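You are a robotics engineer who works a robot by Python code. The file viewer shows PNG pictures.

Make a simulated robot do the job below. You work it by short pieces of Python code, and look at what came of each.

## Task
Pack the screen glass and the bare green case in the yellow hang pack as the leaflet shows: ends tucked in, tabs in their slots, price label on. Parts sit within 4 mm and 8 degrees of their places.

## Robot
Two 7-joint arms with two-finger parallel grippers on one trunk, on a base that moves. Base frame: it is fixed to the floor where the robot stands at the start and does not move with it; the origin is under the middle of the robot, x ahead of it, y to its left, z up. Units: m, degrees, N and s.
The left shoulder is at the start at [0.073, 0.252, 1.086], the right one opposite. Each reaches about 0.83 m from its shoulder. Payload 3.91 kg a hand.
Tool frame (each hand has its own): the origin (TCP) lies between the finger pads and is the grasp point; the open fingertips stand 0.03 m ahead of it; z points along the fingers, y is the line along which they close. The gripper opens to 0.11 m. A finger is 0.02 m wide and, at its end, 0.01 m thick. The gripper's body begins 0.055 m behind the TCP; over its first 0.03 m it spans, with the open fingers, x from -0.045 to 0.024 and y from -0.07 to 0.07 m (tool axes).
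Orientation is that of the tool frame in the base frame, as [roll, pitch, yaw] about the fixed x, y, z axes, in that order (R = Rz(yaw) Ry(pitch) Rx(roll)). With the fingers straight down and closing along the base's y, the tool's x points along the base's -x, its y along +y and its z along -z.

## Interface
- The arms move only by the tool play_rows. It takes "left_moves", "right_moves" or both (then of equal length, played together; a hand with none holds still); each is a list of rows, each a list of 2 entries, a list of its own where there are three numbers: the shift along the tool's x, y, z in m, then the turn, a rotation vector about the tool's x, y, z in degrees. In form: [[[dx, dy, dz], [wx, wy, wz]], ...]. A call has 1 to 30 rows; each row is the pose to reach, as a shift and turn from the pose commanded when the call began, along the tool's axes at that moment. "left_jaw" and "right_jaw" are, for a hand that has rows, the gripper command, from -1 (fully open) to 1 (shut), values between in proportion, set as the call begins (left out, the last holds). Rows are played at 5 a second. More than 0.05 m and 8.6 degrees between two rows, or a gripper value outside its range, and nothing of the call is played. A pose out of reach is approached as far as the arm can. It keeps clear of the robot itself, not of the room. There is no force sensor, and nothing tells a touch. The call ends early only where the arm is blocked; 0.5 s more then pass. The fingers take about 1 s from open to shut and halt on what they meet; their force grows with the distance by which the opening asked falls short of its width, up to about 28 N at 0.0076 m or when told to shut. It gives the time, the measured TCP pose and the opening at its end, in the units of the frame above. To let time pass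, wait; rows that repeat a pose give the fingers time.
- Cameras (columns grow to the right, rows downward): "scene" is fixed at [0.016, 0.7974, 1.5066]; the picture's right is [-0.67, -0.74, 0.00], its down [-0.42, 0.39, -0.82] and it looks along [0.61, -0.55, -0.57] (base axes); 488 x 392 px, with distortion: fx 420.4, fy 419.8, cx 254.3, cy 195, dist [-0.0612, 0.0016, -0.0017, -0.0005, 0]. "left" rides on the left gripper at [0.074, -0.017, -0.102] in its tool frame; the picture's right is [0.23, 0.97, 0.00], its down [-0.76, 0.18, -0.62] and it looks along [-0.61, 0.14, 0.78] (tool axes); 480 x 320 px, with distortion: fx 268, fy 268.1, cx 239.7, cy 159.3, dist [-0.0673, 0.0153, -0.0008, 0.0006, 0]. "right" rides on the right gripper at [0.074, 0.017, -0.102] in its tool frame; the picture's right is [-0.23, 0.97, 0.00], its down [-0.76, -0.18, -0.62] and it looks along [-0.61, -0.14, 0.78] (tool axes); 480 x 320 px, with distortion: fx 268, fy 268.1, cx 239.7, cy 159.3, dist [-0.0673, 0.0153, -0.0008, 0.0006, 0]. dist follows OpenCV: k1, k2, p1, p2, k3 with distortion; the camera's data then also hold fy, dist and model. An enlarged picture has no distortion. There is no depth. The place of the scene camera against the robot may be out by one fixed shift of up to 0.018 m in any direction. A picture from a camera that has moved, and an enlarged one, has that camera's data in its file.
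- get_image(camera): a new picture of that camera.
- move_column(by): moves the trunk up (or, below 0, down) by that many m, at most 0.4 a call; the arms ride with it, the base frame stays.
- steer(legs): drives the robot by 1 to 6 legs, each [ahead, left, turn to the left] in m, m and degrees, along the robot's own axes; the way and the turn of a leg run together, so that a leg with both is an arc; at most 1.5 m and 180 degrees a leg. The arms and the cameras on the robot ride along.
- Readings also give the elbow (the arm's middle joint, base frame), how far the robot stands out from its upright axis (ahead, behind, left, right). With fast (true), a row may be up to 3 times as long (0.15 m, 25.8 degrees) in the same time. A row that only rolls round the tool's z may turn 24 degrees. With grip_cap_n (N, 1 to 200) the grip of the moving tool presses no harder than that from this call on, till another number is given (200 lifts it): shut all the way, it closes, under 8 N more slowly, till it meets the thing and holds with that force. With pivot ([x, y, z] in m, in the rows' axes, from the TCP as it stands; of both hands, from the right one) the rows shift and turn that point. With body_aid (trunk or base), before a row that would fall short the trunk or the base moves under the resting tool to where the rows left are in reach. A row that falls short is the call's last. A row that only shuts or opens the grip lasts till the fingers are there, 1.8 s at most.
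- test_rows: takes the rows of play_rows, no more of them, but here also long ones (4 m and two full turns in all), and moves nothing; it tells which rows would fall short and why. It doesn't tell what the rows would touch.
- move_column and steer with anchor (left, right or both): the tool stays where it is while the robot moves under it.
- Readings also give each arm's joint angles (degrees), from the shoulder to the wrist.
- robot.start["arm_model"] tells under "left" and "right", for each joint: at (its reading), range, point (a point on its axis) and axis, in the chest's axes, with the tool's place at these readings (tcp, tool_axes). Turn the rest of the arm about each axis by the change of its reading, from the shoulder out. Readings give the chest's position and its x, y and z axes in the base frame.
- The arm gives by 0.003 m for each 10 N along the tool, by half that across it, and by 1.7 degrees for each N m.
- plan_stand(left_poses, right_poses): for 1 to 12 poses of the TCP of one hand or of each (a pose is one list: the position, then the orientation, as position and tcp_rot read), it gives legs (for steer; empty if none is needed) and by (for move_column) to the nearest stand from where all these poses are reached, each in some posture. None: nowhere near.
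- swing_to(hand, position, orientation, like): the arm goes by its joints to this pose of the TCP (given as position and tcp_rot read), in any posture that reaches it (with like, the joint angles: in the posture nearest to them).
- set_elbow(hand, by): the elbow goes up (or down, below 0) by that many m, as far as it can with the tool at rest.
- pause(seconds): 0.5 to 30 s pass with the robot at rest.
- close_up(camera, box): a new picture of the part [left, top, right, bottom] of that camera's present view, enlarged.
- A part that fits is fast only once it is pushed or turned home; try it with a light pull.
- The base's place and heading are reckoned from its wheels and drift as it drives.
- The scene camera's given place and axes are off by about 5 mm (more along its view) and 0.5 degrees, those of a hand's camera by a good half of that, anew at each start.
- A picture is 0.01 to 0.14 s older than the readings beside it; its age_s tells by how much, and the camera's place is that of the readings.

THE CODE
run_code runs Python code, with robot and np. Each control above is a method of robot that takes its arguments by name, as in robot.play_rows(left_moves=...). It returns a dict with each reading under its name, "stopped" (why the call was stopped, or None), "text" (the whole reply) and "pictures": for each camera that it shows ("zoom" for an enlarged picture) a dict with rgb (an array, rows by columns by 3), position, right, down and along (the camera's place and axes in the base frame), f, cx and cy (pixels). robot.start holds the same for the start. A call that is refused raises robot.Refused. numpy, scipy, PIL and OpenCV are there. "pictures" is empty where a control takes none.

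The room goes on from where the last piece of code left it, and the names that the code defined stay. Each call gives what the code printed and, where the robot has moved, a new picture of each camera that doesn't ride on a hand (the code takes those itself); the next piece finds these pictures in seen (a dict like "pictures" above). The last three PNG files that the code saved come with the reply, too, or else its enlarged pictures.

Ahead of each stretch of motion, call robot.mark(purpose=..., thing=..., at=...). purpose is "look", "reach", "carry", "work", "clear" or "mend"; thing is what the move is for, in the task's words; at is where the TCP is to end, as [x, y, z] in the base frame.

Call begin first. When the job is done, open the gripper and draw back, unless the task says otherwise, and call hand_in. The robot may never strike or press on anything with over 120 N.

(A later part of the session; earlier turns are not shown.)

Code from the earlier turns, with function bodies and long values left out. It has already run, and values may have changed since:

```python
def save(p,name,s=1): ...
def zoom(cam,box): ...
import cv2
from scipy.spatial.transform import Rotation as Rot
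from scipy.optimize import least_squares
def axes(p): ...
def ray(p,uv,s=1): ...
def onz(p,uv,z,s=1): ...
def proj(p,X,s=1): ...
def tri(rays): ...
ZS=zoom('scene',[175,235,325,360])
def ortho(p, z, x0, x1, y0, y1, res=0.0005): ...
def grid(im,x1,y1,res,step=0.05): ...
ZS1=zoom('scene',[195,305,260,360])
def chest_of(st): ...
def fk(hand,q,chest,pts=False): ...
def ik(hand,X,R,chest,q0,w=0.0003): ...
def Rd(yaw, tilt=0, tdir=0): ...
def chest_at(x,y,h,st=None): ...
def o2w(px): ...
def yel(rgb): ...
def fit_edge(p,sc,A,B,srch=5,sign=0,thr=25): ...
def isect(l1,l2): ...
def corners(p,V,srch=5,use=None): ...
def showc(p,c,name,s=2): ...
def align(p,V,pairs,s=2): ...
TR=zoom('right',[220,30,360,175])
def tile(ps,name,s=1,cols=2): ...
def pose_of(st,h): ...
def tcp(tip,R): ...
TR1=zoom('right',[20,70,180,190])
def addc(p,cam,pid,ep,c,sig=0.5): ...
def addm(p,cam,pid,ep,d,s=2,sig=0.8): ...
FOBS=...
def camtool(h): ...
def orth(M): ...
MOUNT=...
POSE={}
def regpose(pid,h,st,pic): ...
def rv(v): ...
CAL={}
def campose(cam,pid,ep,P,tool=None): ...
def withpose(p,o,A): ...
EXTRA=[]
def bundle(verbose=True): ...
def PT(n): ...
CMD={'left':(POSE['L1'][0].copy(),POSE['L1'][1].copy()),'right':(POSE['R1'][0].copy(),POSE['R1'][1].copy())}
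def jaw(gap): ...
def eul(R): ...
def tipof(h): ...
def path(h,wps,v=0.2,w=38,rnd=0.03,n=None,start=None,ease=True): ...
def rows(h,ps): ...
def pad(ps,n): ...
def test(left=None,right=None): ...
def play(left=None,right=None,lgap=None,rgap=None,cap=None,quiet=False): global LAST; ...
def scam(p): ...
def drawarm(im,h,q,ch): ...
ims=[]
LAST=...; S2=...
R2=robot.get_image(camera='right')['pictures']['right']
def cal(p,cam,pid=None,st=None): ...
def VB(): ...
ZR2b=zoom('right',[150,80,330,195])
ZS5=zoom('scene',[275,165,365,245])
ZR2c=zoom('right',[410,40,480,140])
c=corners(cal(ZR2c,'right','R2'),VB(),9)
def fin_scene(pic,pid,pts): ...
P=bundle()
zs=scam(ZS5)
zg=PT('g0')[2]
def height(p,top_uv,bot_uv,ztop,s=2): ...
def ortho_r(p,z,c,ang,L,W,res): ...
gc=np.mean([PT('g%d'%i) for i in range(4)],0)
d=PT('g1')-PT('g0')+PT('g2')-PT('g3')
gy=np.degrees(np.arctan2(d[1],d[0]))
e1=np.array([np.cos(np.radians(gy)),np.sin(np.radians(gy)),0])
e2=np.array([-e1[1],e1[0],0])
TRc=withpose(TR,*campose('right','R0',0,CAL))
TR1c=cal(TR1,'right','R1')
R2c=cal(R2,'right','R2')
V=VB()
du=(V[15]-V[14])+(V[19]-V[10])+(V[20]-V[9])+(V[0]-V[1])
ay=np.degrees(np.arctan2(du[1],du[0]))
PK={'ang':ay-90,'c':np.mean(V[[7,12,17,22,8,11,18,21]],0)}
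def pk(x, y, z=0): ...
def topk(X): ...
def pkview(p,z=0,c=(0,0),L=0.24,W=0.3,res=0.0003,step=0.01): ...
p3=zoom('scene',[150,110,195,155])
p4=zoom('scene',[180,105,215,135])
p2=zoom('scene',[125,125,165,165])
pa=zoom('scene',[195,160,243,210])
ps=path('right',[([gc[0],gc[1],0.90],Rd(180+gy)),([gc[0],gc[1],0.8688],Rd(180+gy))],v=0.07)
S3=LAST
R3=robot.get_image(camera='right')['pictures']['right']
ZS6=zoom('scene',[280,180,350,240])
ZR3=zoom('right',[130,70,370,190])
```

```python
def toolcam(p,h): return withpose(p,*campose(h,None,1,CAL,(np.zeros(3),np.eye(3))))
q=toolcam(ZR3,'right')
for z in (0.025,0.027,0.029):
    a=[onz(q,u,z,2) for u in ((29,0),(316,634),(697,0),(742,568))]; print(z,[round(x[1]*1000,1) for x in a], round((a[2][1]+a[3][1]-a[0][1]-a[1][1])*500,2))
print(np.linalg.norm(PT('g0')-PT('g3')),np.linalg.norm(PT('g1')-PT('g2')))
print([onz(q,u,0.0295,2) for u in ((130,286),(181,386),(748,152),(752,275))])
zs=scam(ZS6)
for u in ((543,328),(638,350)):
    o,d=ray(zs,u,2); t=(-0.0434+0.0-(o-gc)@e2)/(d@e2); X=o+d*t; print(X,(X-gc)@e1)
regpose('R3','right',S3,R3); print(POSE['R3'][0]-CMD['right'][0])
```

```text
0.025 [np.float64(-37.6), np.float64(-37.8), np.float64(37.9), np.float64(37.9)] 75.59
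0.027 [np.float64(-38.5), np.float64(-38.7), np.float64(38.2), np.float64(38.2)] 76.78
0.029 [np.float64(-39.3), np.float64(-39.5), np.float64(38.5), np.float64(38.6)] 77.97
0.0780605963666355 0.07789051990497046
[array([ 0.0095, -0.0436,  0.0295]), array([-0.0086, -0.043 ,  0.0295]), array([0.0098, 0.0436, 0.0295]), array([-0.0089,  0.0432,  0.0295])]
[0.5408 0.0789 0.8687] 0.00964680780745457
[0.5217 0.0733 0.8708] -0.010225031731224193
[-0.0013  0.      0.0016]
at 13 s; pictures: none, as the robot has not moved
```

```python
X,R=CMD['right']; CMD['right']=(X+np.array([-0.0005,0,0.0013]),R)
ps=path('right',[([gc[0],gc[1],0.8677],R)],n=2)
play(right=ps)
robot.mark(purpose='reach',thing='screen glass',at=ps[-1][0].tolist())
play(right=[CMD['right']],rgap=0.0,cap=8); S4=LAST
ZS7=zoom('scene',[280,180,350,240]); save(ZS7,'b.png',2)
ZR4=zoom('right',[130,70,370,190]); save(ZR4,'c.png',2)
```

```text
right t 13.5 tip [0.5186 0.1171 0.8679] err mm [-0.6 -0.9  0.2] deg [ 0.16  0.15 -0.25] gap 0.0859 q [123.2, 49.9, -93.3, 108.8, -88.7, 88.1, -122.1]
right t 14.7 tip [0.5185 0.1172 0.8679] err mm [-0.7 -0.8  0.2] deg [ 0.16  0.15 -0.15] gap 0.0778 q [123.2, 49.9, -93.3, 108.9, -88.7, 88.1, -122.1]
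at 15 s; pictures: scene, b.png, c.png
```

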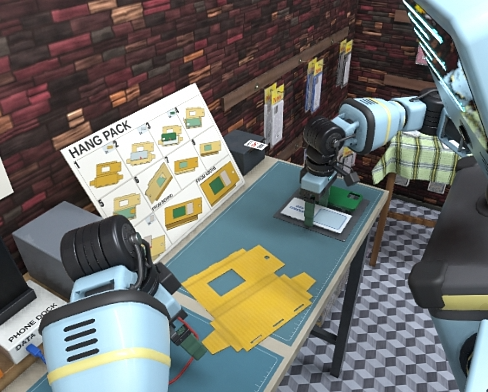

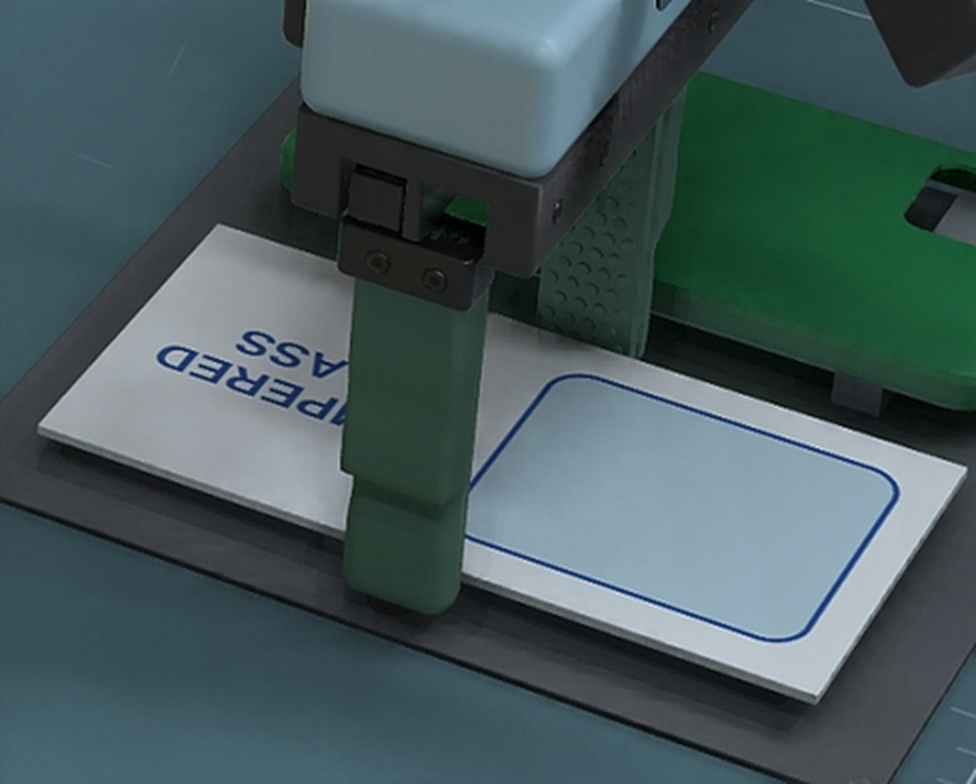

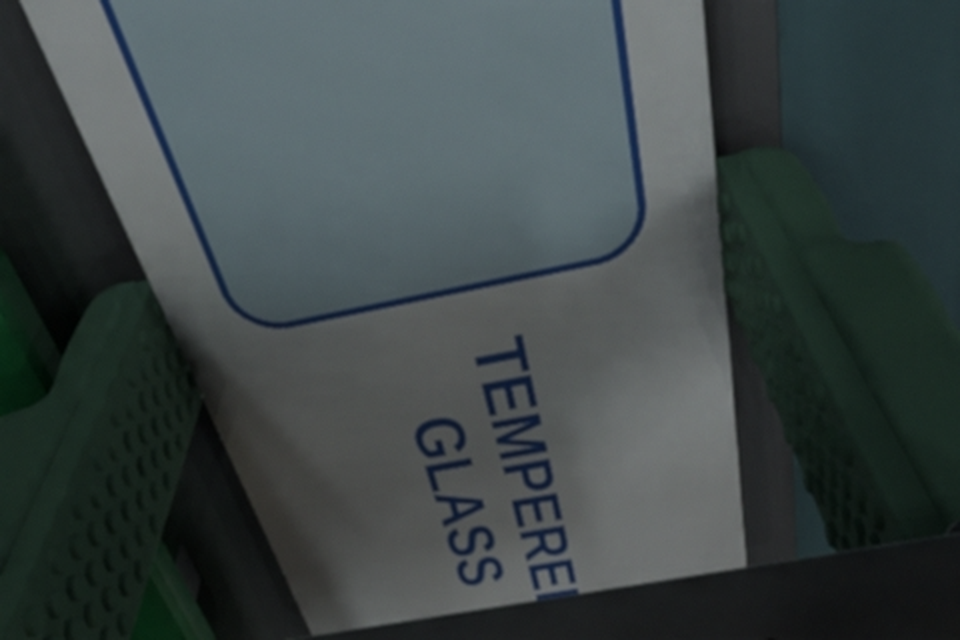

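```python
X,R=CMD['right']; CMD['right']=(X+np.array([-0.0005,-0.0005,0.0002]),R)
YAW=PK['ang']+90; t0=tipof('right'); goff=gc-t0; print(goff)
Rp=Rd(YAW)
ps=path('right',[(t0+[0,0,0.045],R),(pk(0,0,0.055),Rp),(pk(0,0,0.010),Rp)],v=0.13,w=36,rnd=0.025); print(len(ps))
if test(right=ps):
    robot.mark(purpose='carry',thing='screen glass',at=tcp(pk(0,0,0.001),Rp).tolist())
    play(right=ps); S5=LAST
R5=robot.get_image(camera='right')['pictures']['right']; save(R5,'a.png',2)
ZS8=zoom('scene',[195,255,325,360]); save(ZS8,'b.png',2)
ZL5=zoom('left',[170,55,370,205]); save(ZL5,'c.png',2)
```

```text
[0.0005 0.0005 0.004 ]
25
test: every row is in reach
right t 20.0 tip [0.4027 0.4162 0.8709] err mm [ 1.4  1.8 -0.2] deg [-0.   -0.1  -0.03] gap 0.0778 q [126.8, 0.1, -97.0, 86.4, -83.3, 83.5, 12.6]
at 20 s; pictures: scene, a.png, b.png, c.png
```

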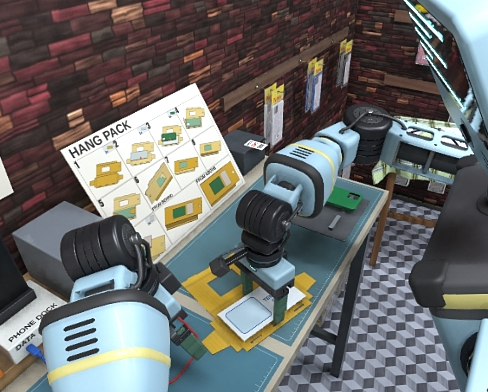

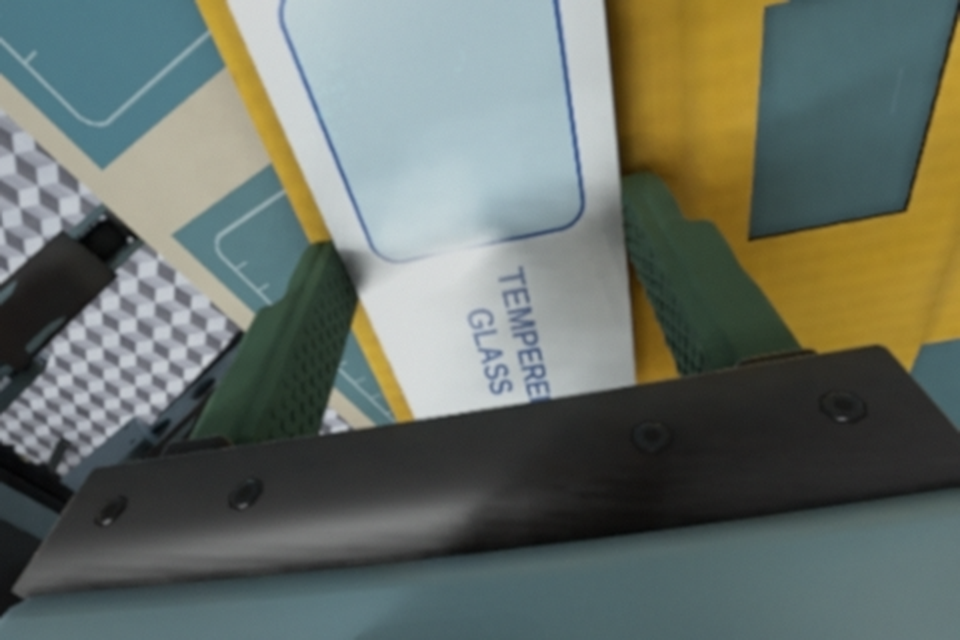

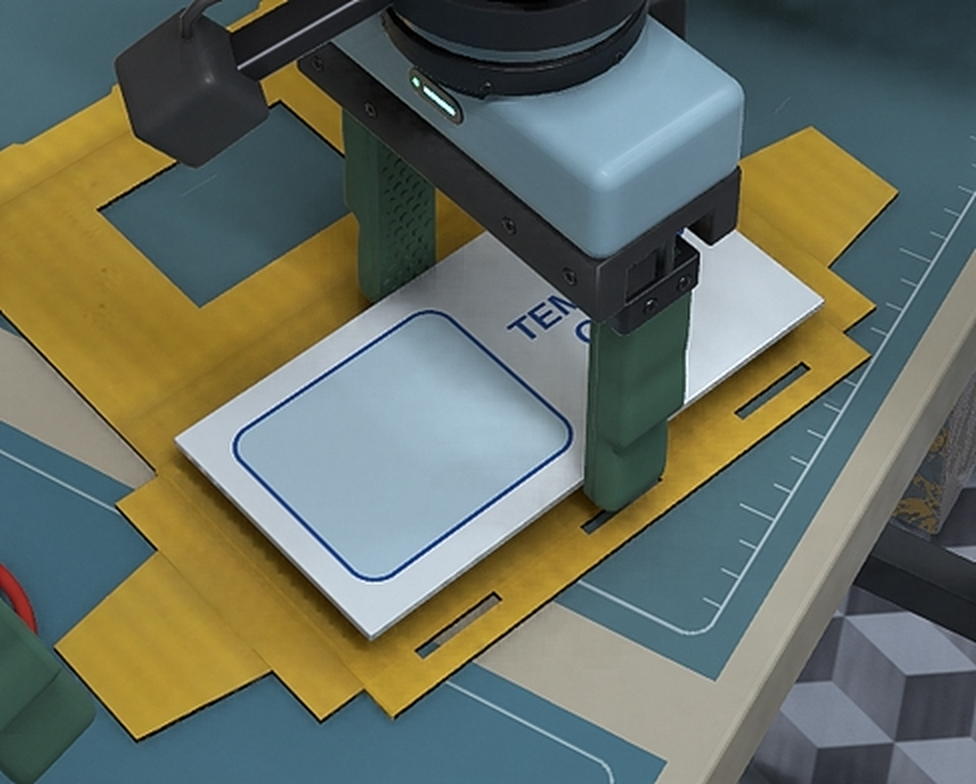

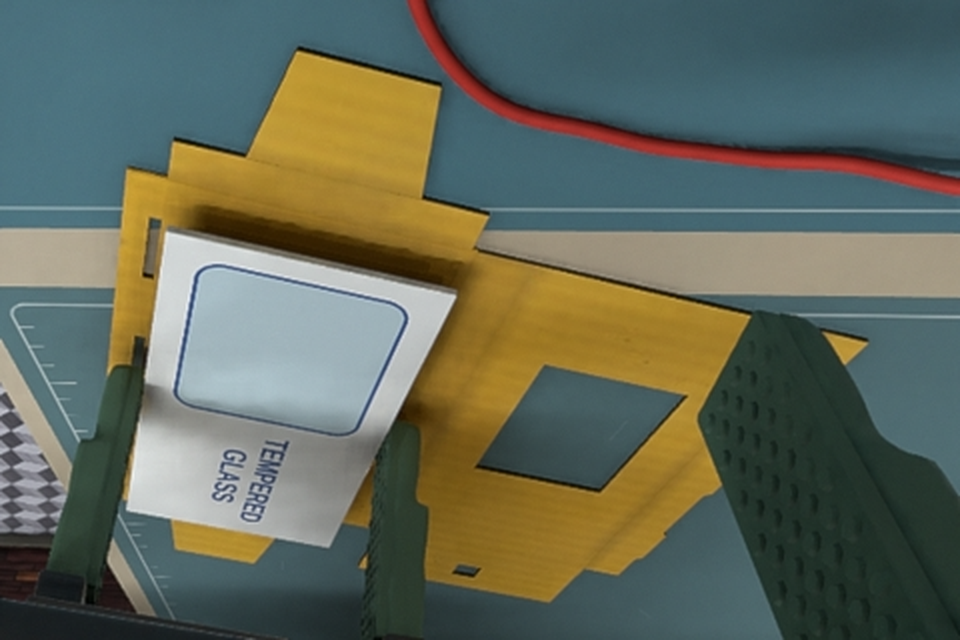

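```python
def rereg(q,V=None,use=None,srch=5,sp=0.0012,sr=0.002,c=None):
    V=VB() if V is None else V
    c=c if c is not None else {k:v for k,v in corners(q,V,srch,use).items() if k not in (5,6,13,16,23)}
    ids=list(c); A=axes(q)
    def mk(x): return withpose(q,q['position']+x[:3],rv(x[3:])@A)
    def f(x): return np.r_[x[:3]/sp,x[3:]/sr,((proj(mk(x),V[ids])-np.array([c[i] for i in ids]))/0.5).ravel()]
    s=least_squares(f,np.zeros(6),x_scale=0.001,loss='soft_l1'); print('rereg',len(ids),(s.x*1000).round(1),'rms',np.sqrt(np.mean(s.fun[6:]**2)).round(2)*0.5)
    return mk(s.x)
def fitbody(model,obs,x0):
    def W(x): return np.array([pk(*(rv(x[3:])@np.array(m)+x[:3])) for m in model])
    def f(x):
        w=W(x); return np.concatenate([(proj(p,w[i],2)[0]-np.array(u)) for p,i,u in obs])
    s=least_squares(f,np.r_[x0,0,0,0],x_scale=0.001); print('pos mm',(s.x[:3]*1000).round(1),'deg',np.degrees(s.x[3:]).round(2),'res',s.fun.round(1)); return s.x
ql=rereg(cal(ZL5,'left'),use=[0,3,9,10,15,17,18,19,20,21,22,24,25,26,27]); qs=scam(ZS8)
GM=[(-.039,.0787,0),(.039,.0787,0),(.039,-.0787,0),(-.039,-.0787,0)]
xg=fitbody(GM,[(ql,0,(166,233)),(ql,1,(456,294)),(ql,2,(330,547)),(ql,3,(127,510)),(qs,0,(370,636)),(qs,1,(175,439)),(qs,3,(824,299))],[0,0,0.014])
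regpose('R5','right',S5,R5); print(POSE['R5'][0]-CMD['right'][0])
ZR5=zoom('right',[360,0,480,135]); c=corners(cal(ZR5,'right','R5'),VB(),8,[25,26,27]); print(c); addc(ZR5,'right','R5',1,c,0.8)
```

```text
rereg 15 [ 0.5  0.7 -0.4  0.3  0.4  0.4] rms 0.185
pos mm [ 0.3  0.4 13.7] deg [-0.23  0.37  0.27] res [-0.5 -1.7  0.6  0.2 -0.3 -0.7 -0.6  0.4  1.3 -1.2 -0.9 -0.4 -0.2 -0.2]
[ 0.0005  0.0013 -0.0003]
{25: array([395.4323, 250.7015]), 26: array([204.6996, 287.1253])}
at 20 s; pictures: 080_zoom.png
```

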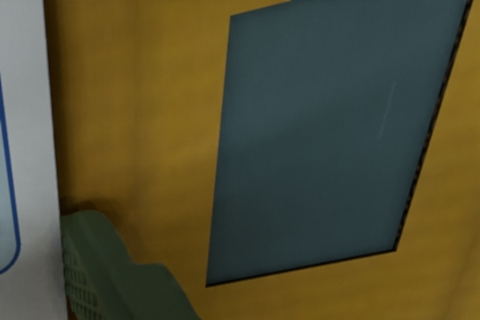

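```python
t=tipof('right'); Rp=Rd(YAW-0.25); tg=t+np.array([-0.0003,-0.0004,-0.0094]); PLACE=(tg,Rp)
ps=path('right',[(tg,Rp)],n=4)
robot.mark(purpose='carry',thing='screen glass',at=ps[-1][0].tolist()); play(right=ps)
robot.mark(purpose='clear',thing='screen glass',at=ps[-1][0].tolist()); play(right=[CMD['right']],rgap=0.088)
cc=gc-0.095*e2-0.0005*e1; Rc=Rd(180+gy)
ps=path('right',[(tg+[0,0,0.05],Rp),([cc[0],cc[1],0.935],Rc),([cc[0],cc[1],0.905],Rc)],v=0.17,w=38,rnd=0.025); print(len(ps))
if test(right=ps):
    robot.mark(purpose='reach',thing='green case',at=ps[-1][0].tolist())
    play(right=ps); S6=LAST
R6=robot.get_image(camera='right')['pictures']['right']; save(R6,'a.png',2)
ZS9=zoom('scene',[195,255,325,360]); save(ZS9,'b.png',2)
ZS10=zoom('scene',[295,165,365,225]); save(ZS10,'c.png',2)
ZL6=zoom('left',[170,55,370,205])
```

```text
right t 21.0 tip [0.4012 0.4142 0.8622] err mm [0.2 0.2 0.5] deg [ 0.09 -0.2   0.22] gap 0.0778 q [126.1, 0.0, -97.6, 86.6, -84.1, 82.8, 12.9]
right t 21.6 tip [0.3996 0.4146 0.863 ] err mm [-1.4  0.5  1.3] deg [ 0.1  -0.1  -0.18] gap 0.0872 q [126.1, 0.2, -97.6, 86.7, -84.1, 82.8, 13.3]
22
test: every row is in reach
right t 26.5 tip [0.5454 0.0251 0.9059] err mm [-0.  -1.3  0.9] deg [-0.1  -0.03  0.15] gap 0.0872 q [125.5, 61.3, -90.5, 106.2, -86.6, 93.1, -136.3]
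at 26 s; pictures: scene, a.png, b.png, c.png
```

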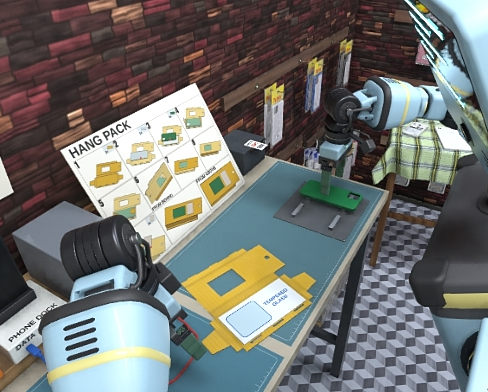

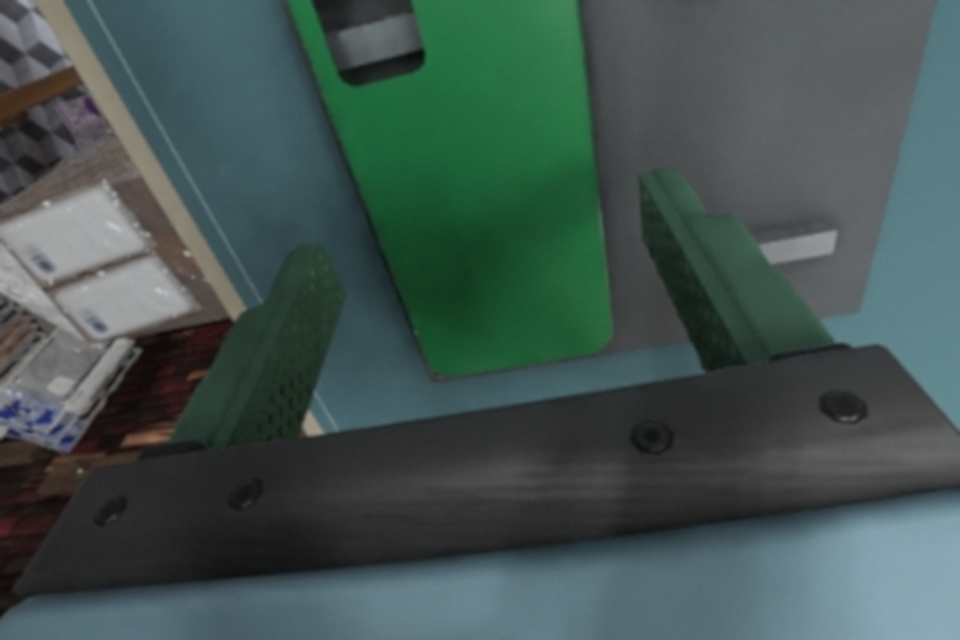

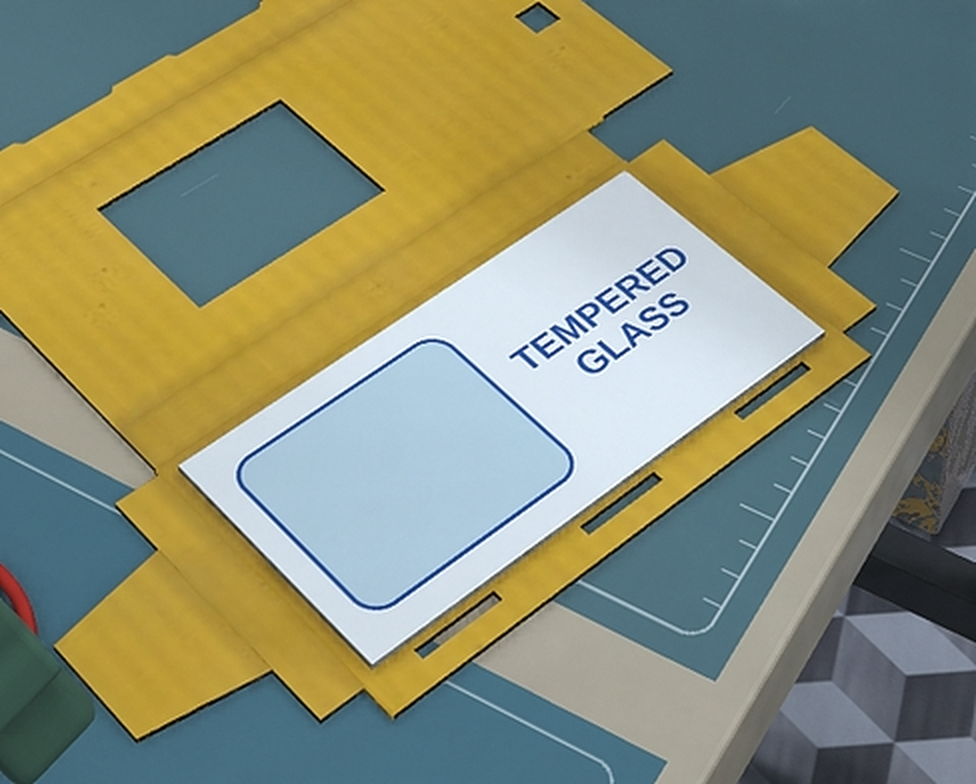

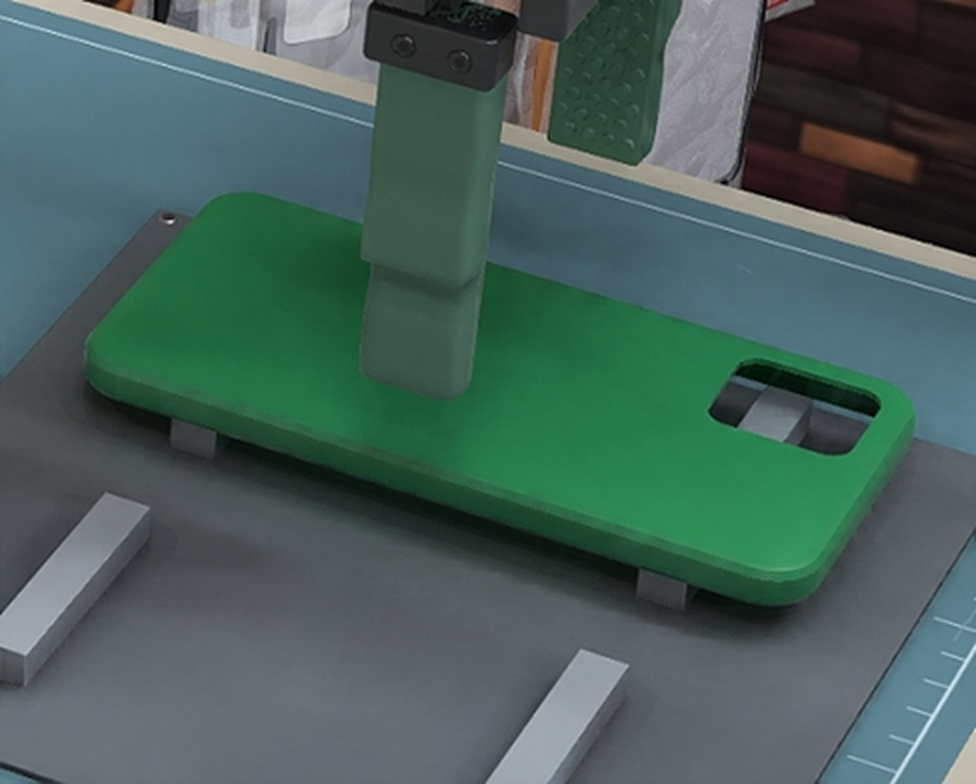

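```python
qs=scam(ZS9)
print([(topk(onz(qs,u,PK['c'][2]+0.0022,2))*1000).round(1) for u in ((373,663),(179,468),(626,171),(824,332))])
regpose('R6','right',S6,R6); print(POSE['R6'][0]-CMD['right'][0])
EXTRA.append(fin_scene(ZS10,'R6',[(-1,-1,0.0436,(548,141)),(1,-1,0.0436,(638,166))]))
P=bundle(); print([ (f(P)*3).round(1) for f in EXTRA])
ZR6=zoom('right',[120,0,360,200])
ims=[]
for p in (scam(ZS10),withpose(TR,*campose('right','R0',0,CAL)),cal(ZR6,'right','R6')):
    im=ortho_r(p,0.8785,cc,gy,0.18,0.1,0.0003).copy()
    for a in (-0.0772,0.0772): r_=int(round((0.09-a)/0.0003)); cv2.line(im,(0,r_),(400,r_),(255,0,0),1)
    for a in (-0.0377,0.0377): k=int(round((0.05-a)/0.0003)); cv2.line(im,(k,0),(k,700),(255,0,0),1)
    ims.append(im)
tile(ims,'a.png',1,3)
```

```text
[array([-38.9,  78.5,   2.2]), array([38.1, 79. ,  2.2]), array([ 38. , -79.2,   2.2]), array([-39.5, -78.5,   2.2])]
[-0.0006 -0.0008  0.0008]
Traceback (most recent call last):
  File "code33", line 6, in <module>
    P=bundle(); print([ (f(P)*3).round(1) for f in EXTRA])
  File "code21", line 58, in bundle
    s=least_squares(f,xi,loss='soft_l1',f_scale=2,x_scale=np.minimum(sg,0.002))
  File "code21", line 56, in f
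    for fn in EXTRA: res.append(fn(P))
                                ~~^^^
  File "code25", line 8, in fn
    X,R=POSE[pid]; n=P['n'+pid]; X=X+n[:3]; R=rv(n[3:])@R; w,xc,zt,dg=P['fing']
                     ~^^^^^^^^^
KeyError: 'nR6'
at 26 s; pictures: none, as the robot has not moved
```

```python
addm(R6,'right','R6',1,{'t2':(433,382),'t1':(860,312)},sig=0.6)
P=bundle(); print([ (f(P)*3).round(1) for f in EXTRA])
ZR6=zoom('right',[120,0,360,200])
ims=[]
for p in (scam(ZS10),withpose(TR,*campose('right','R0',0,CAL)),cal(ZR6,'right','R6')):
    im=ortho_r(p,0.8785,cc,gy,0.18,0.1,0.0003).copy()
    for a in (-0.0772,0.0772): r_=int(round((0.09-a)/0.0003)); cv2.line(im,(0,r_),(400,r_),(255,0,0),1)
    for a in (-0.0377,0.0377): k=int(round((0.05-a)/0.0003)); cv2.line(im,(k,0),(k,700),(255,0,0),1)
    ims.append(im)
tile(ims,'a.png',1,3)
```

```text
S 27 rms px 0.16 []
L0 25 rms px 0.11 []
R0 11 rms px 0.15 []
L1 22 rms px 0.11 []
R1 25 rms px 0.12 []
S 8 rms px 0.47 []
R0 7 rms px 0.47 []
L0 7 rms px 0.29 []
R1 7 rms px 0.45 []
L2 21 rms px 0.35 [('b1', [1.9, 0.3])]
R2 3 rms px 0.25 []
R2 3 rms px 0.25 []
S 7 rms px 0.45 []
R5 2 rms px 0.17 []
R6 2 rms px 0.43 []
f left [ 0.3 -0.4 -0.2  1.3]
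f left [-0.5  0.4 -0.9 -2.9]
f right [-1.6 -0.5  1.3 -2.5]
f right [0.5 0.4 0.3 3.8]
f right [-0.2  1.2 -0.1 -5.4]
scene [ 0.0028 -0.005  -0.0038 -0.0019 -0.0048 -0.0141] +- [0.0013 0.0012 0.0017 0.0014 0.0014 0.0012]
left [ 0.0011 -0.0002  0.0001  0.002   0.001  -0.0077] +- [0.0004 0.0003 0.0008 0.001  0.0011 0.0012]
right [-0.0008  0.0002 -0.0004  0.001   0.0083  0.0017] +- [0.0005 0.0003 0.0008 0.0013 0.0016 0.0013]
drift [-0.0003  0.0022 -0.0031] +- [0.0007 0.0009 0.0012]
fing [ 0.0096 -0.      0.0295  0.0005] +- [0.0001 0.0003 0.0007 0.0003]
zb [0.8609] +- [0.0008]
zt [0.8607] +- [0.0008]
zg [0.8718] +- [0.0008]
zr [0.8616] +- [0.0009]
b14 [0.3462 0.3326] [0.0004 0.0004]
[array([-2.4, -6.6, -1.1,  0.7]), array([ 2. , -0.9,  0.6, -0.4])]
at 26 s; pictures: a.png
```

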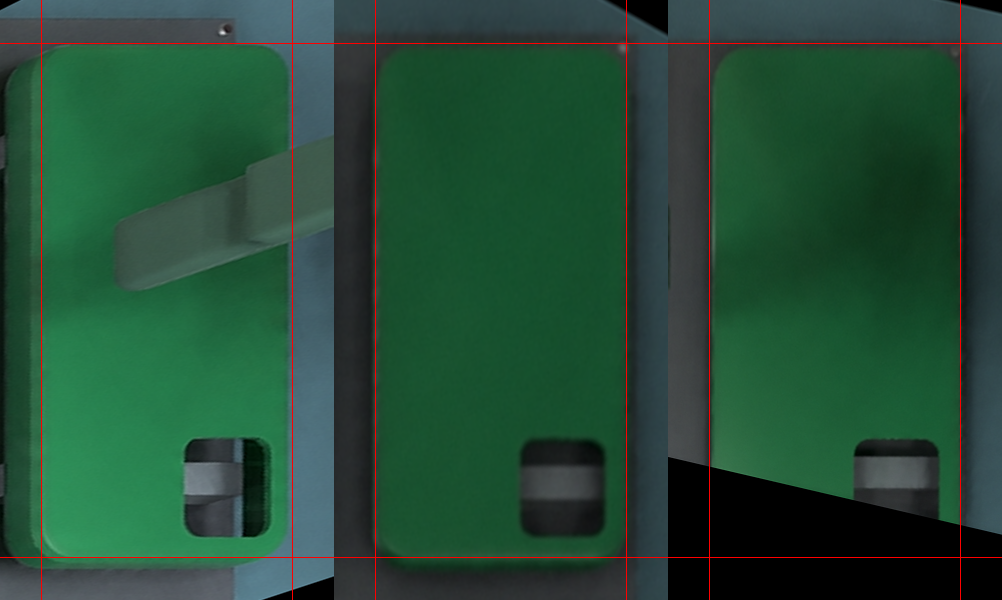

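```python
V=VB(); du=(V[15]-V[14])+(V[19]-V[10])+(V[20]-V[9])+(V[0]-V[1]); PK['ang']=np.degrees(np.arctan2(du[1],du[0]))-90; PK['c']=np.mean(V[[7,12,17,22,8,11,18,21]],0); YAW=PK['ang']+90; print(PK)
tg=np.array([cc[0]+0.0,cc[1]+0.0003,0.8704])
ps=path('right',[(tg,Rc)],v=0.06)
robot.mark(purpose='reach',thing='green case',at=ps[-1][0].tolist()); play(right=ps)
r=play(right=[CMD['right']],rgap=0.0,cap=9)
if 0.071<r['right_finger_gap']<0.078:
    Rp=PLACE[1]; tp=np.array([PLACE[0][0],PLACE[0][1],PK['c'][2]])
    ps=path('right',[(tg+[0,0,0.045],Rc),(tp+[0,0,0.058],Rp),(tp+[0,0,0.012],Rp)],v=0.14,w=36,rnd=0.025); print(len(ps))
    if test(right=ps):
        robot.mark(purpose='carry',thing='green case',at=tcp(tp+[0,0,0.0035],Rp).tolist())
        play(right=ps); S7=LAST
R7=robot.get_image(camera='right')['pictures']['right']; save(R7,'a.png',2)
ZS11=zoom('scene',[195,255,325,360]); save(ZS11,'b.png',2)
ZL7=zoom('left',[170,55,370,205]); save(ZL7,'c.png',2)
```

```text
{'ang': np.float64(-2.1166493809015776), 'c': array([0.4012, 0.4143, 0.8609])}
right t 27.6 tip [0.5452 0.0256 0.8704] err mm [-0.2 -1.1  0. ] deg [-0.1  -0.03  0.15] gap 0.0872 q [121.7, 61.5, -91.6, 106.6, -89.7, 89.3, -136.2]
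right t 28.8 tip [0.5452 0.0262 0.8694] err mm [-0.2 -0.5 -1. ] deg [-0.1  -0.03  0.15] gap 0.0759 q [121.7, 61.5, -91.6, 106.6, -89.6, 89.4, -136.3]
24
test: every row is in reach
right t 33.9 tip [0.4005 0.4142 0.8732] err mm [-0.3  0.1  0.3] deg [ 0.11  0.2  -0.18] gap 0.0758 q [124.5, 0.6, -94.6, 86.6, -85.4, 85.6, 13.1]
at 34 s; pictures: scene, a.png, b.png, c.png
```

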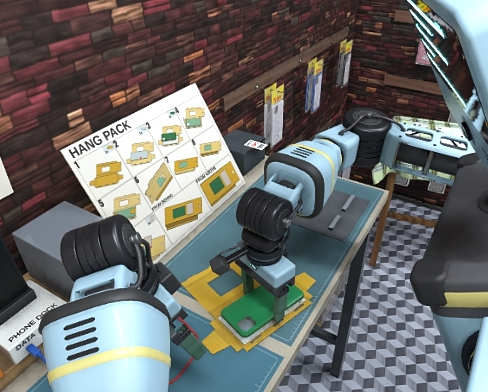

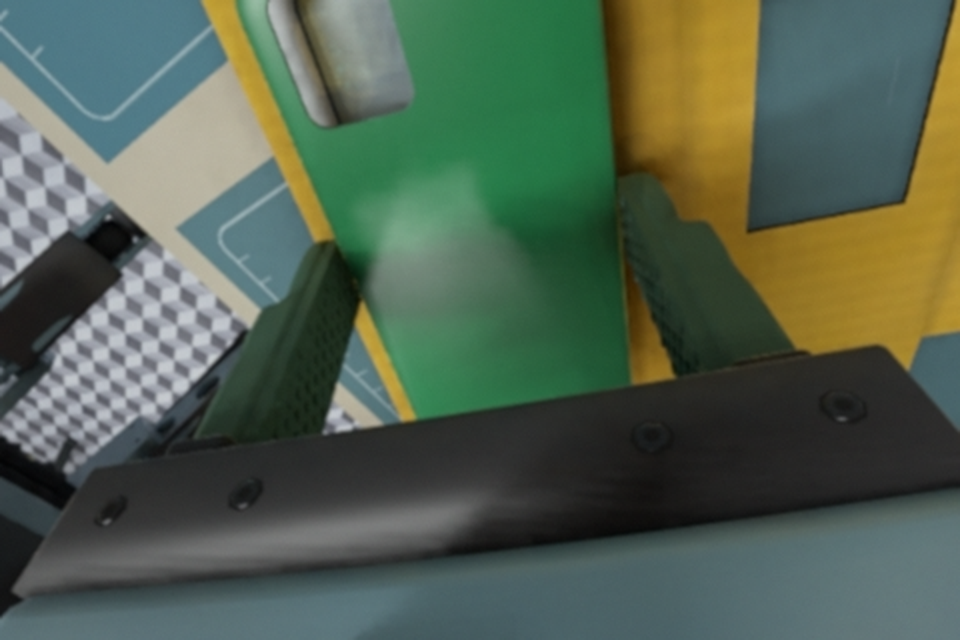

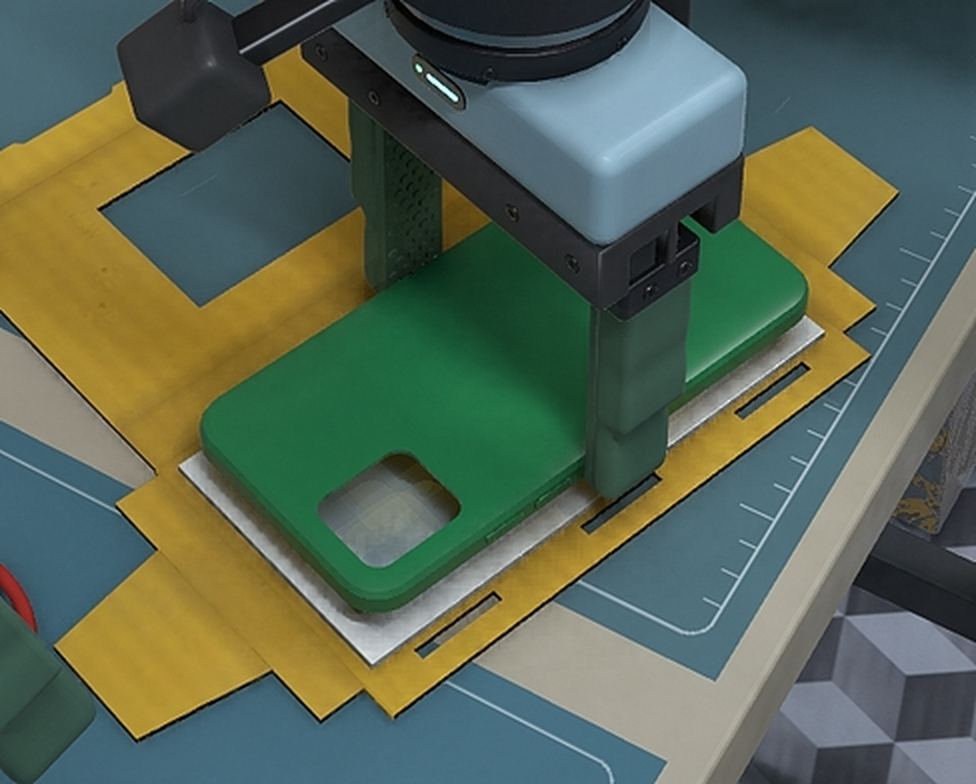

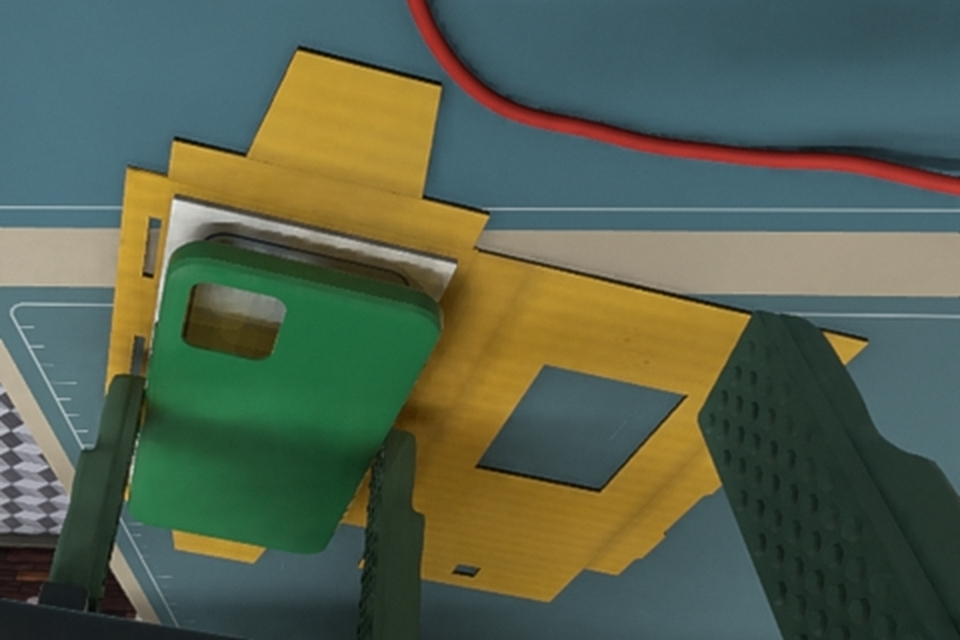

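```python
ql=rereg(cal(ZL7,'left'),use=[0,3,10,15,17,18,19,20,21,22,24,25,26,27]); qs=scam(ZS11); qr=cal(R7,'right')
def caseview(p,z):
    im=pkview(p,z,(0,0),0.11,0.19,0.0004)
    for a in (-0.0377,0.0377): r_=int(round((0.055-a)/0.0004)); cv2.line(im,(30,r_),(900,r_),(255,0,0),1)
    for a in (-0.0772,0.0772): k=int(round((0.095-a)/0.0004)); cv2.line(im,(k,25),(k,700),(255,0,0),1)
    return im
tile([caseview(p,z) for z in (0.019,0.021) for p in (ql,qs)]+[caseview(qr,0.02)],'a.png',1,2)
```

```text
rereg 13 [ 0.5  0.5 -0.6  0.4  0.6  0.7] rms 0.155
at 34 s; pictures: a.png
```

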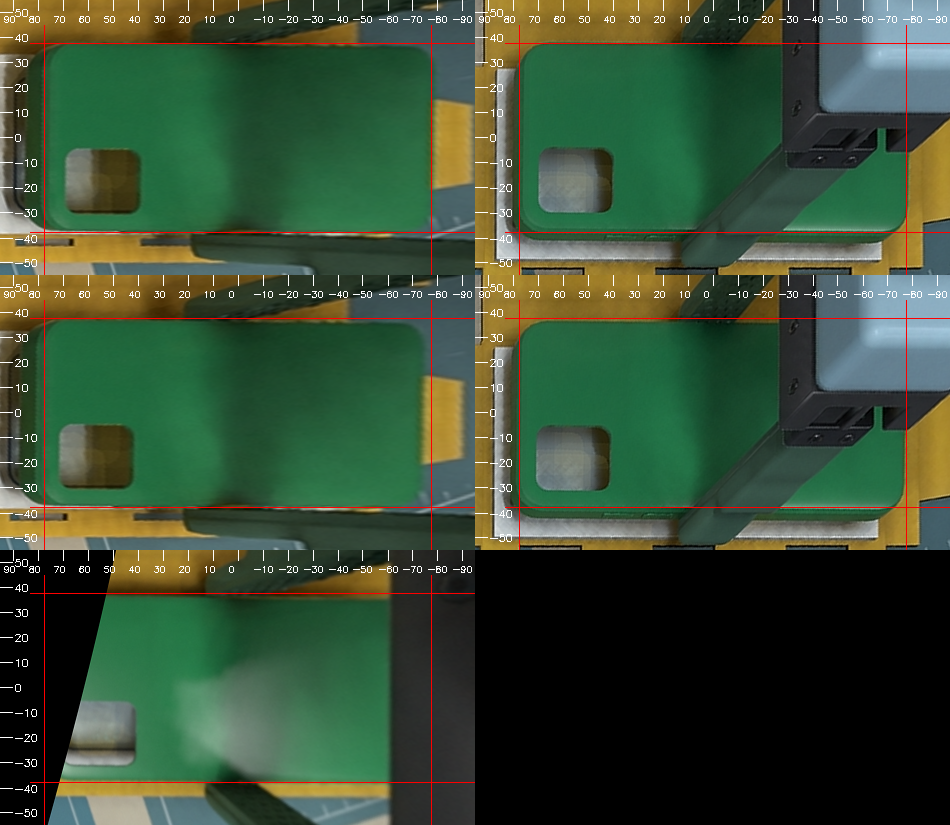

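```python
t=tipof('right'); tg=t+np.array([0.0004,0.0005,-0.0087])
ps=path('right',[(tg,Rp)],n=4)
robot.mark(purpose='carry',thing='green case',at=ps[-1][0].tolist()); play(right=ps)
robot.mark(purpose='clear',thing='green case',at=ps[-1][0].tolist()); play(right=[CMD['right']],rgap=0.0845)
ZS12=zoom('scene',[195,255,325,360]); save(ZS12,'b.png',2)
def corner_tip(Pc,R,cx): # tip centre so that the tip's corner at tool x=cx is at Pc
    return np.array(Pc)-cx*R[:,0]
Rh=Rd(YAW,45,YAW+180); Rm=Rd(YAW,30,YAW+180)
pr=path('right',[(corner_tip(pk(0,0.0,0.006),Rd(YAW,8,YAW+180),-0.0095),Rd(YAW,8,YAW+180)),(corner_tip(pk(0,0.025,0.005),Rh,-0.0095),Rh),(corner_tip(pk(0,0.025,0.003),Rh,-0.0095),Rh)],v=0.1,w=30,rnd=0.004)
RL=Rd(YAW)
pl=path('left',[(pk(0,0.11,0.06),Rd(YAW,4,YAW)),(pk(0,0.0965,0.012),RL)],v=0.1,rnd=0.02)
print(len(pr),len(pl))
pl=[CMD['left']]*4+pl
test(left=pl,right=pr)
```

```text
right t 34.9 tip [0.4024 0.4139 0.8645] err mm [ 1.2 -0.7  0.3] deg [ 0.11  0.2  -0.18] gap 0.0759 q [123.7, 0.5, -95.1, 86.3, -86.1, 85.0, 12.9]
right t 35.5 tip [0.4015 0.4135 0.8619] err mm [ 0.4 -1.1 -2.3] deg [ 0.11  0.3  -0.18] gap 0.0846 q [123.5, 0.5, -95.3, 86.3, -86.2, 84.8, 12.9]
10 10
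test: every row is in reach
at 36 s; pictures: scene, b.png
```

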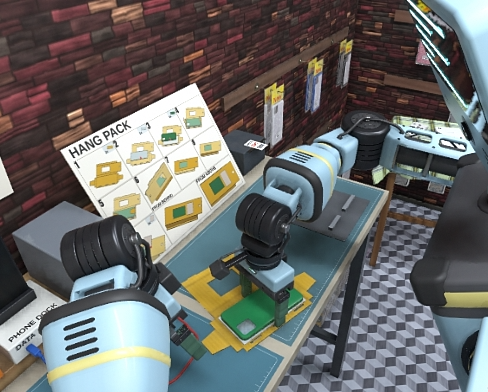

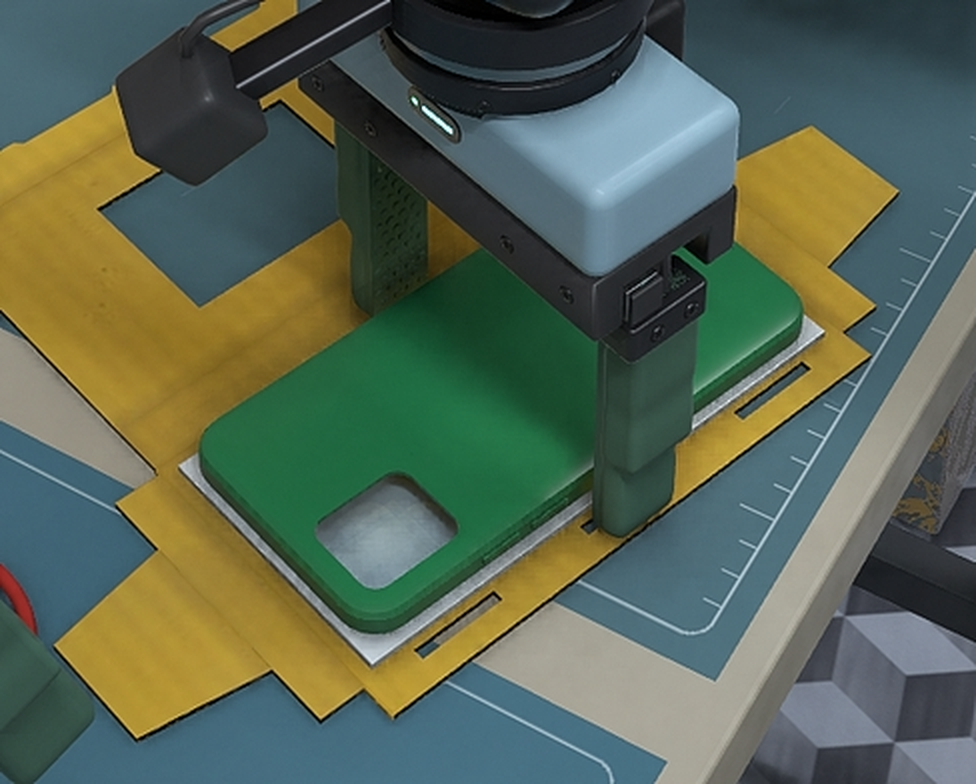

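```python
robot.mark(purpose='reach',thing='hang pack, left end wall',at=pl[-1][0].tolist())
play(left=pl,right=pr,lgap=0.089); S8=LAST
L8=robot.get_image(camera='left')['pictures']['left']; save(L8,'a.png',2)
R8=robot.get_image(camera='right')['pictures']['right']; save(R8,'b.png',2)
ZS13=zoom('scene',[215,265,325,360]); save(ZS13,'c.png',2)
```

```text
left t 38.7 tip [0.404  0.5096 0.8747] err mm [-0.6 -1.   1.8] deg [-0.19  0.21  0.02] gap 0.0891 q [108.8, 39.2, -74.9, 108.9, -95.8, 100.1, 140.8]
right t 38.7 tip [0.4056 0.4458 0.8709] err mm [ 3.  -0.1  0.3] deg [-0.21 -0.2  -0.3 ] gap 0.0846 q [110.6, 21.6, -90.6, 110.7, -116.1, 46.8, 23.0]
at 39 s; pictures: scene, a.png, b.png, c.png
```

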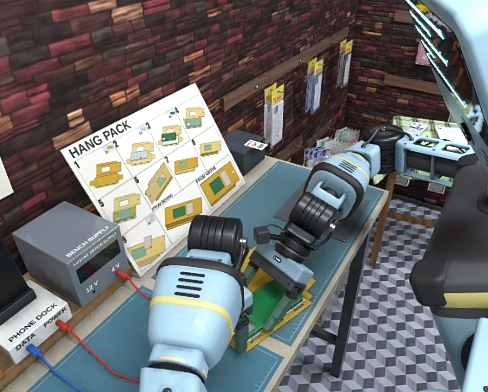

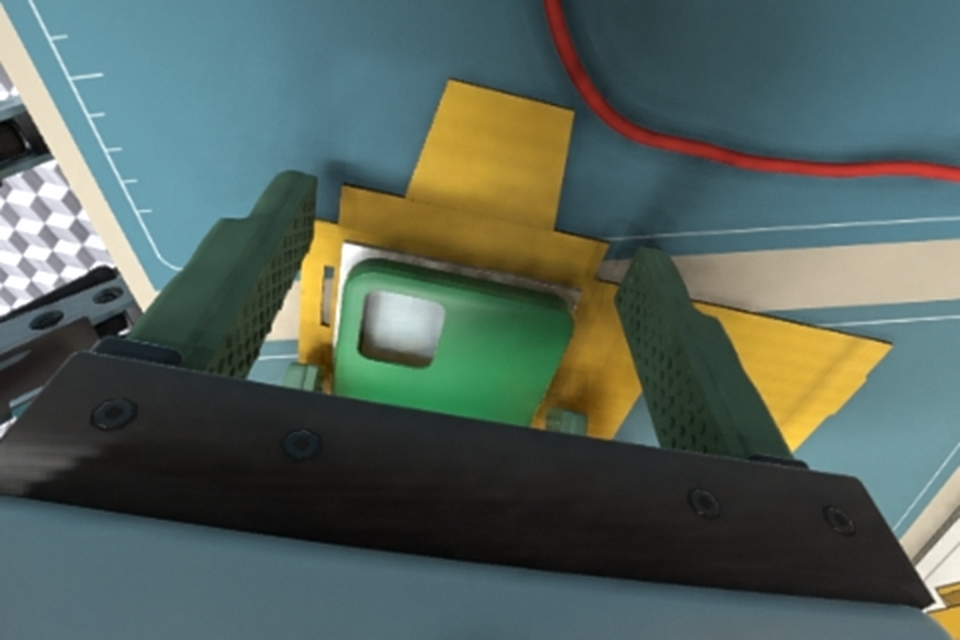

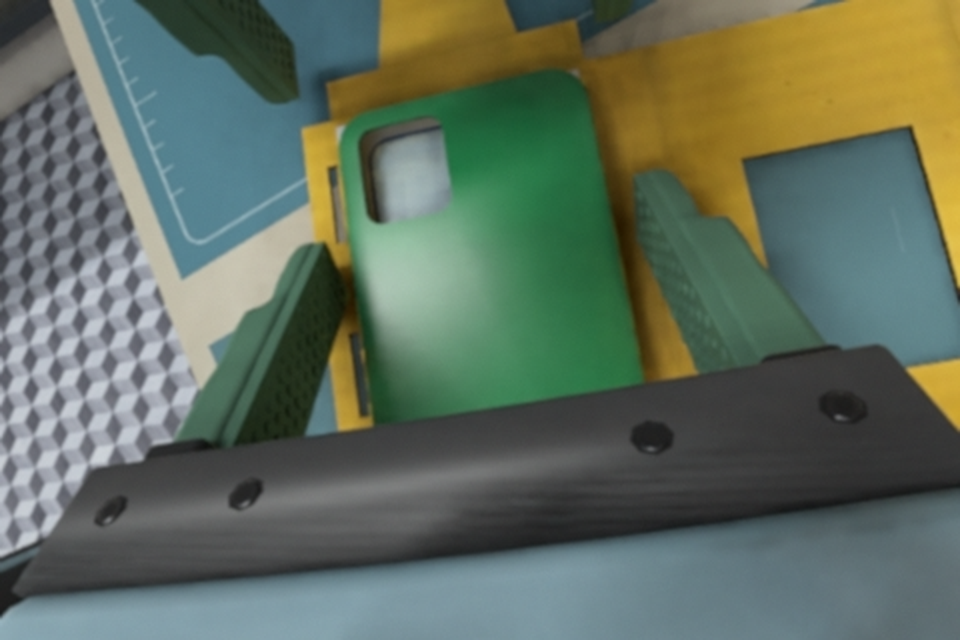

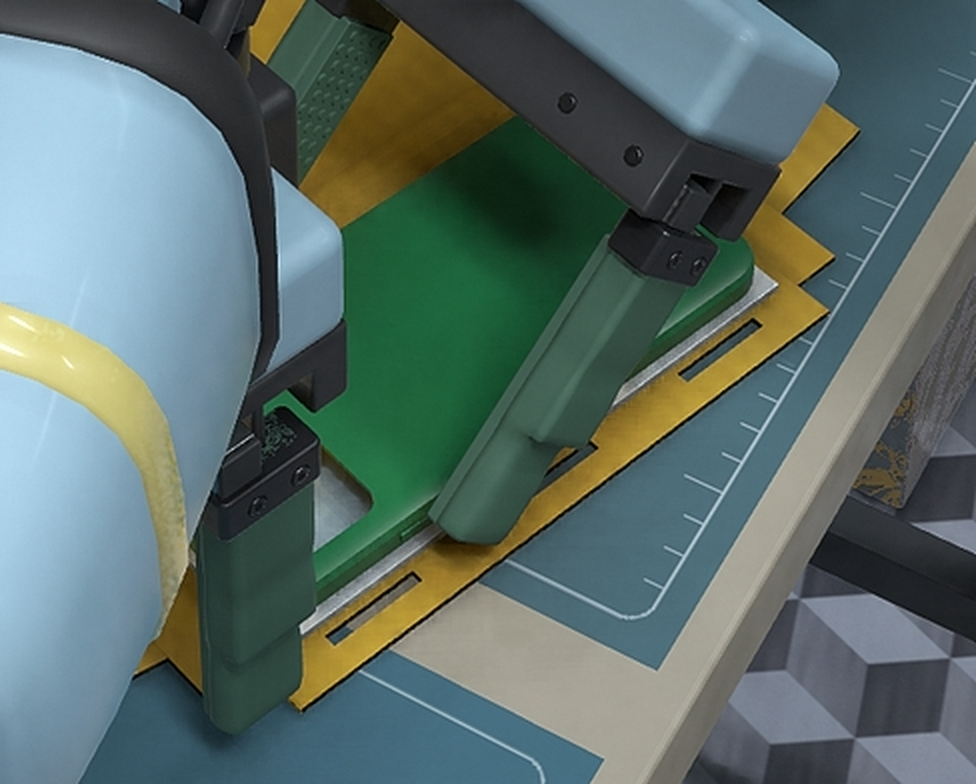

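```python
def tool_from_cam(q,h):
    mp,mR=MOUNT[h]; c=CAL[h]; R=axes(q)@(rv(c[3:])@mR).T; return q['position']-R@(mp+c[:3]),R
def report(q,h):
    X,R=tool_from_cam(q,h); tip=X+0.03*R[:,2]
    print(h,'tip in pack mm',(topk(tip)*1000).round(1),'minus cmd',((tip-tipof(h))*1000).round(1),'rot',np.degrees(Rot.from_matrix(R@CMD[h][1].T).as_rotvec()).round(2)); return X,R
ZL8=zoom('left',[140,30,340,163]); q=cal(ZL8,'left'); c=corners(q,VB(),8,[15,17,18,19,20,21,22]); showc(ZL8,c,'a.png')
report(q,'left'); XL,RLm=report(rereg(q,c=c),'left')
ZR8=zoom('right',[140,0,480,200]); q=cal(ZR8,'right'); c2=corners(q,VB(),5,[15,17,18,21,22,24,26,27]); showc(ZR8,c2,'b.png')
report(q,'right'); XR,RRm=report(rereg(q,c=c2),'right')
FL3=zoom('left',[120,75,200,135]); FL4=zoom('left',[280,110,360,170]); tile([FL3,FL4],'c.png')
```

```text
left tip in pack mm [-1.8 95.1 13.2] minus cmd [-1.8 -1.4  1.2] rot [-0.17  0.18 -0.07]
rereg 7 [ 1.4  0.6  0.1 -0.   0.2 -0.6] rms 3.49
left tip in pack mm [-0.5 95.7 13.3] minus cmd [-0.5 -0.8  1.3] rot [-0.17  0.19 -0.11]
right tip in pack mm [ 2.7 31.7  9.9] minus cmd [ 2.7 -0.2  0.2] rot [-0.18 -0.14 -0.25]
rereg 7 [-0.8 -0.2  0.4 -0.8 -0.7  1.9] rms 0.26
right tip in pack mm [ 2.  31.3 10.2] minus cmd [ 2.  -0.5  0.5] rot [-0.23 -0.18 -0.14]
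at 39 s; pictures: a.png, b.png, c.png
```

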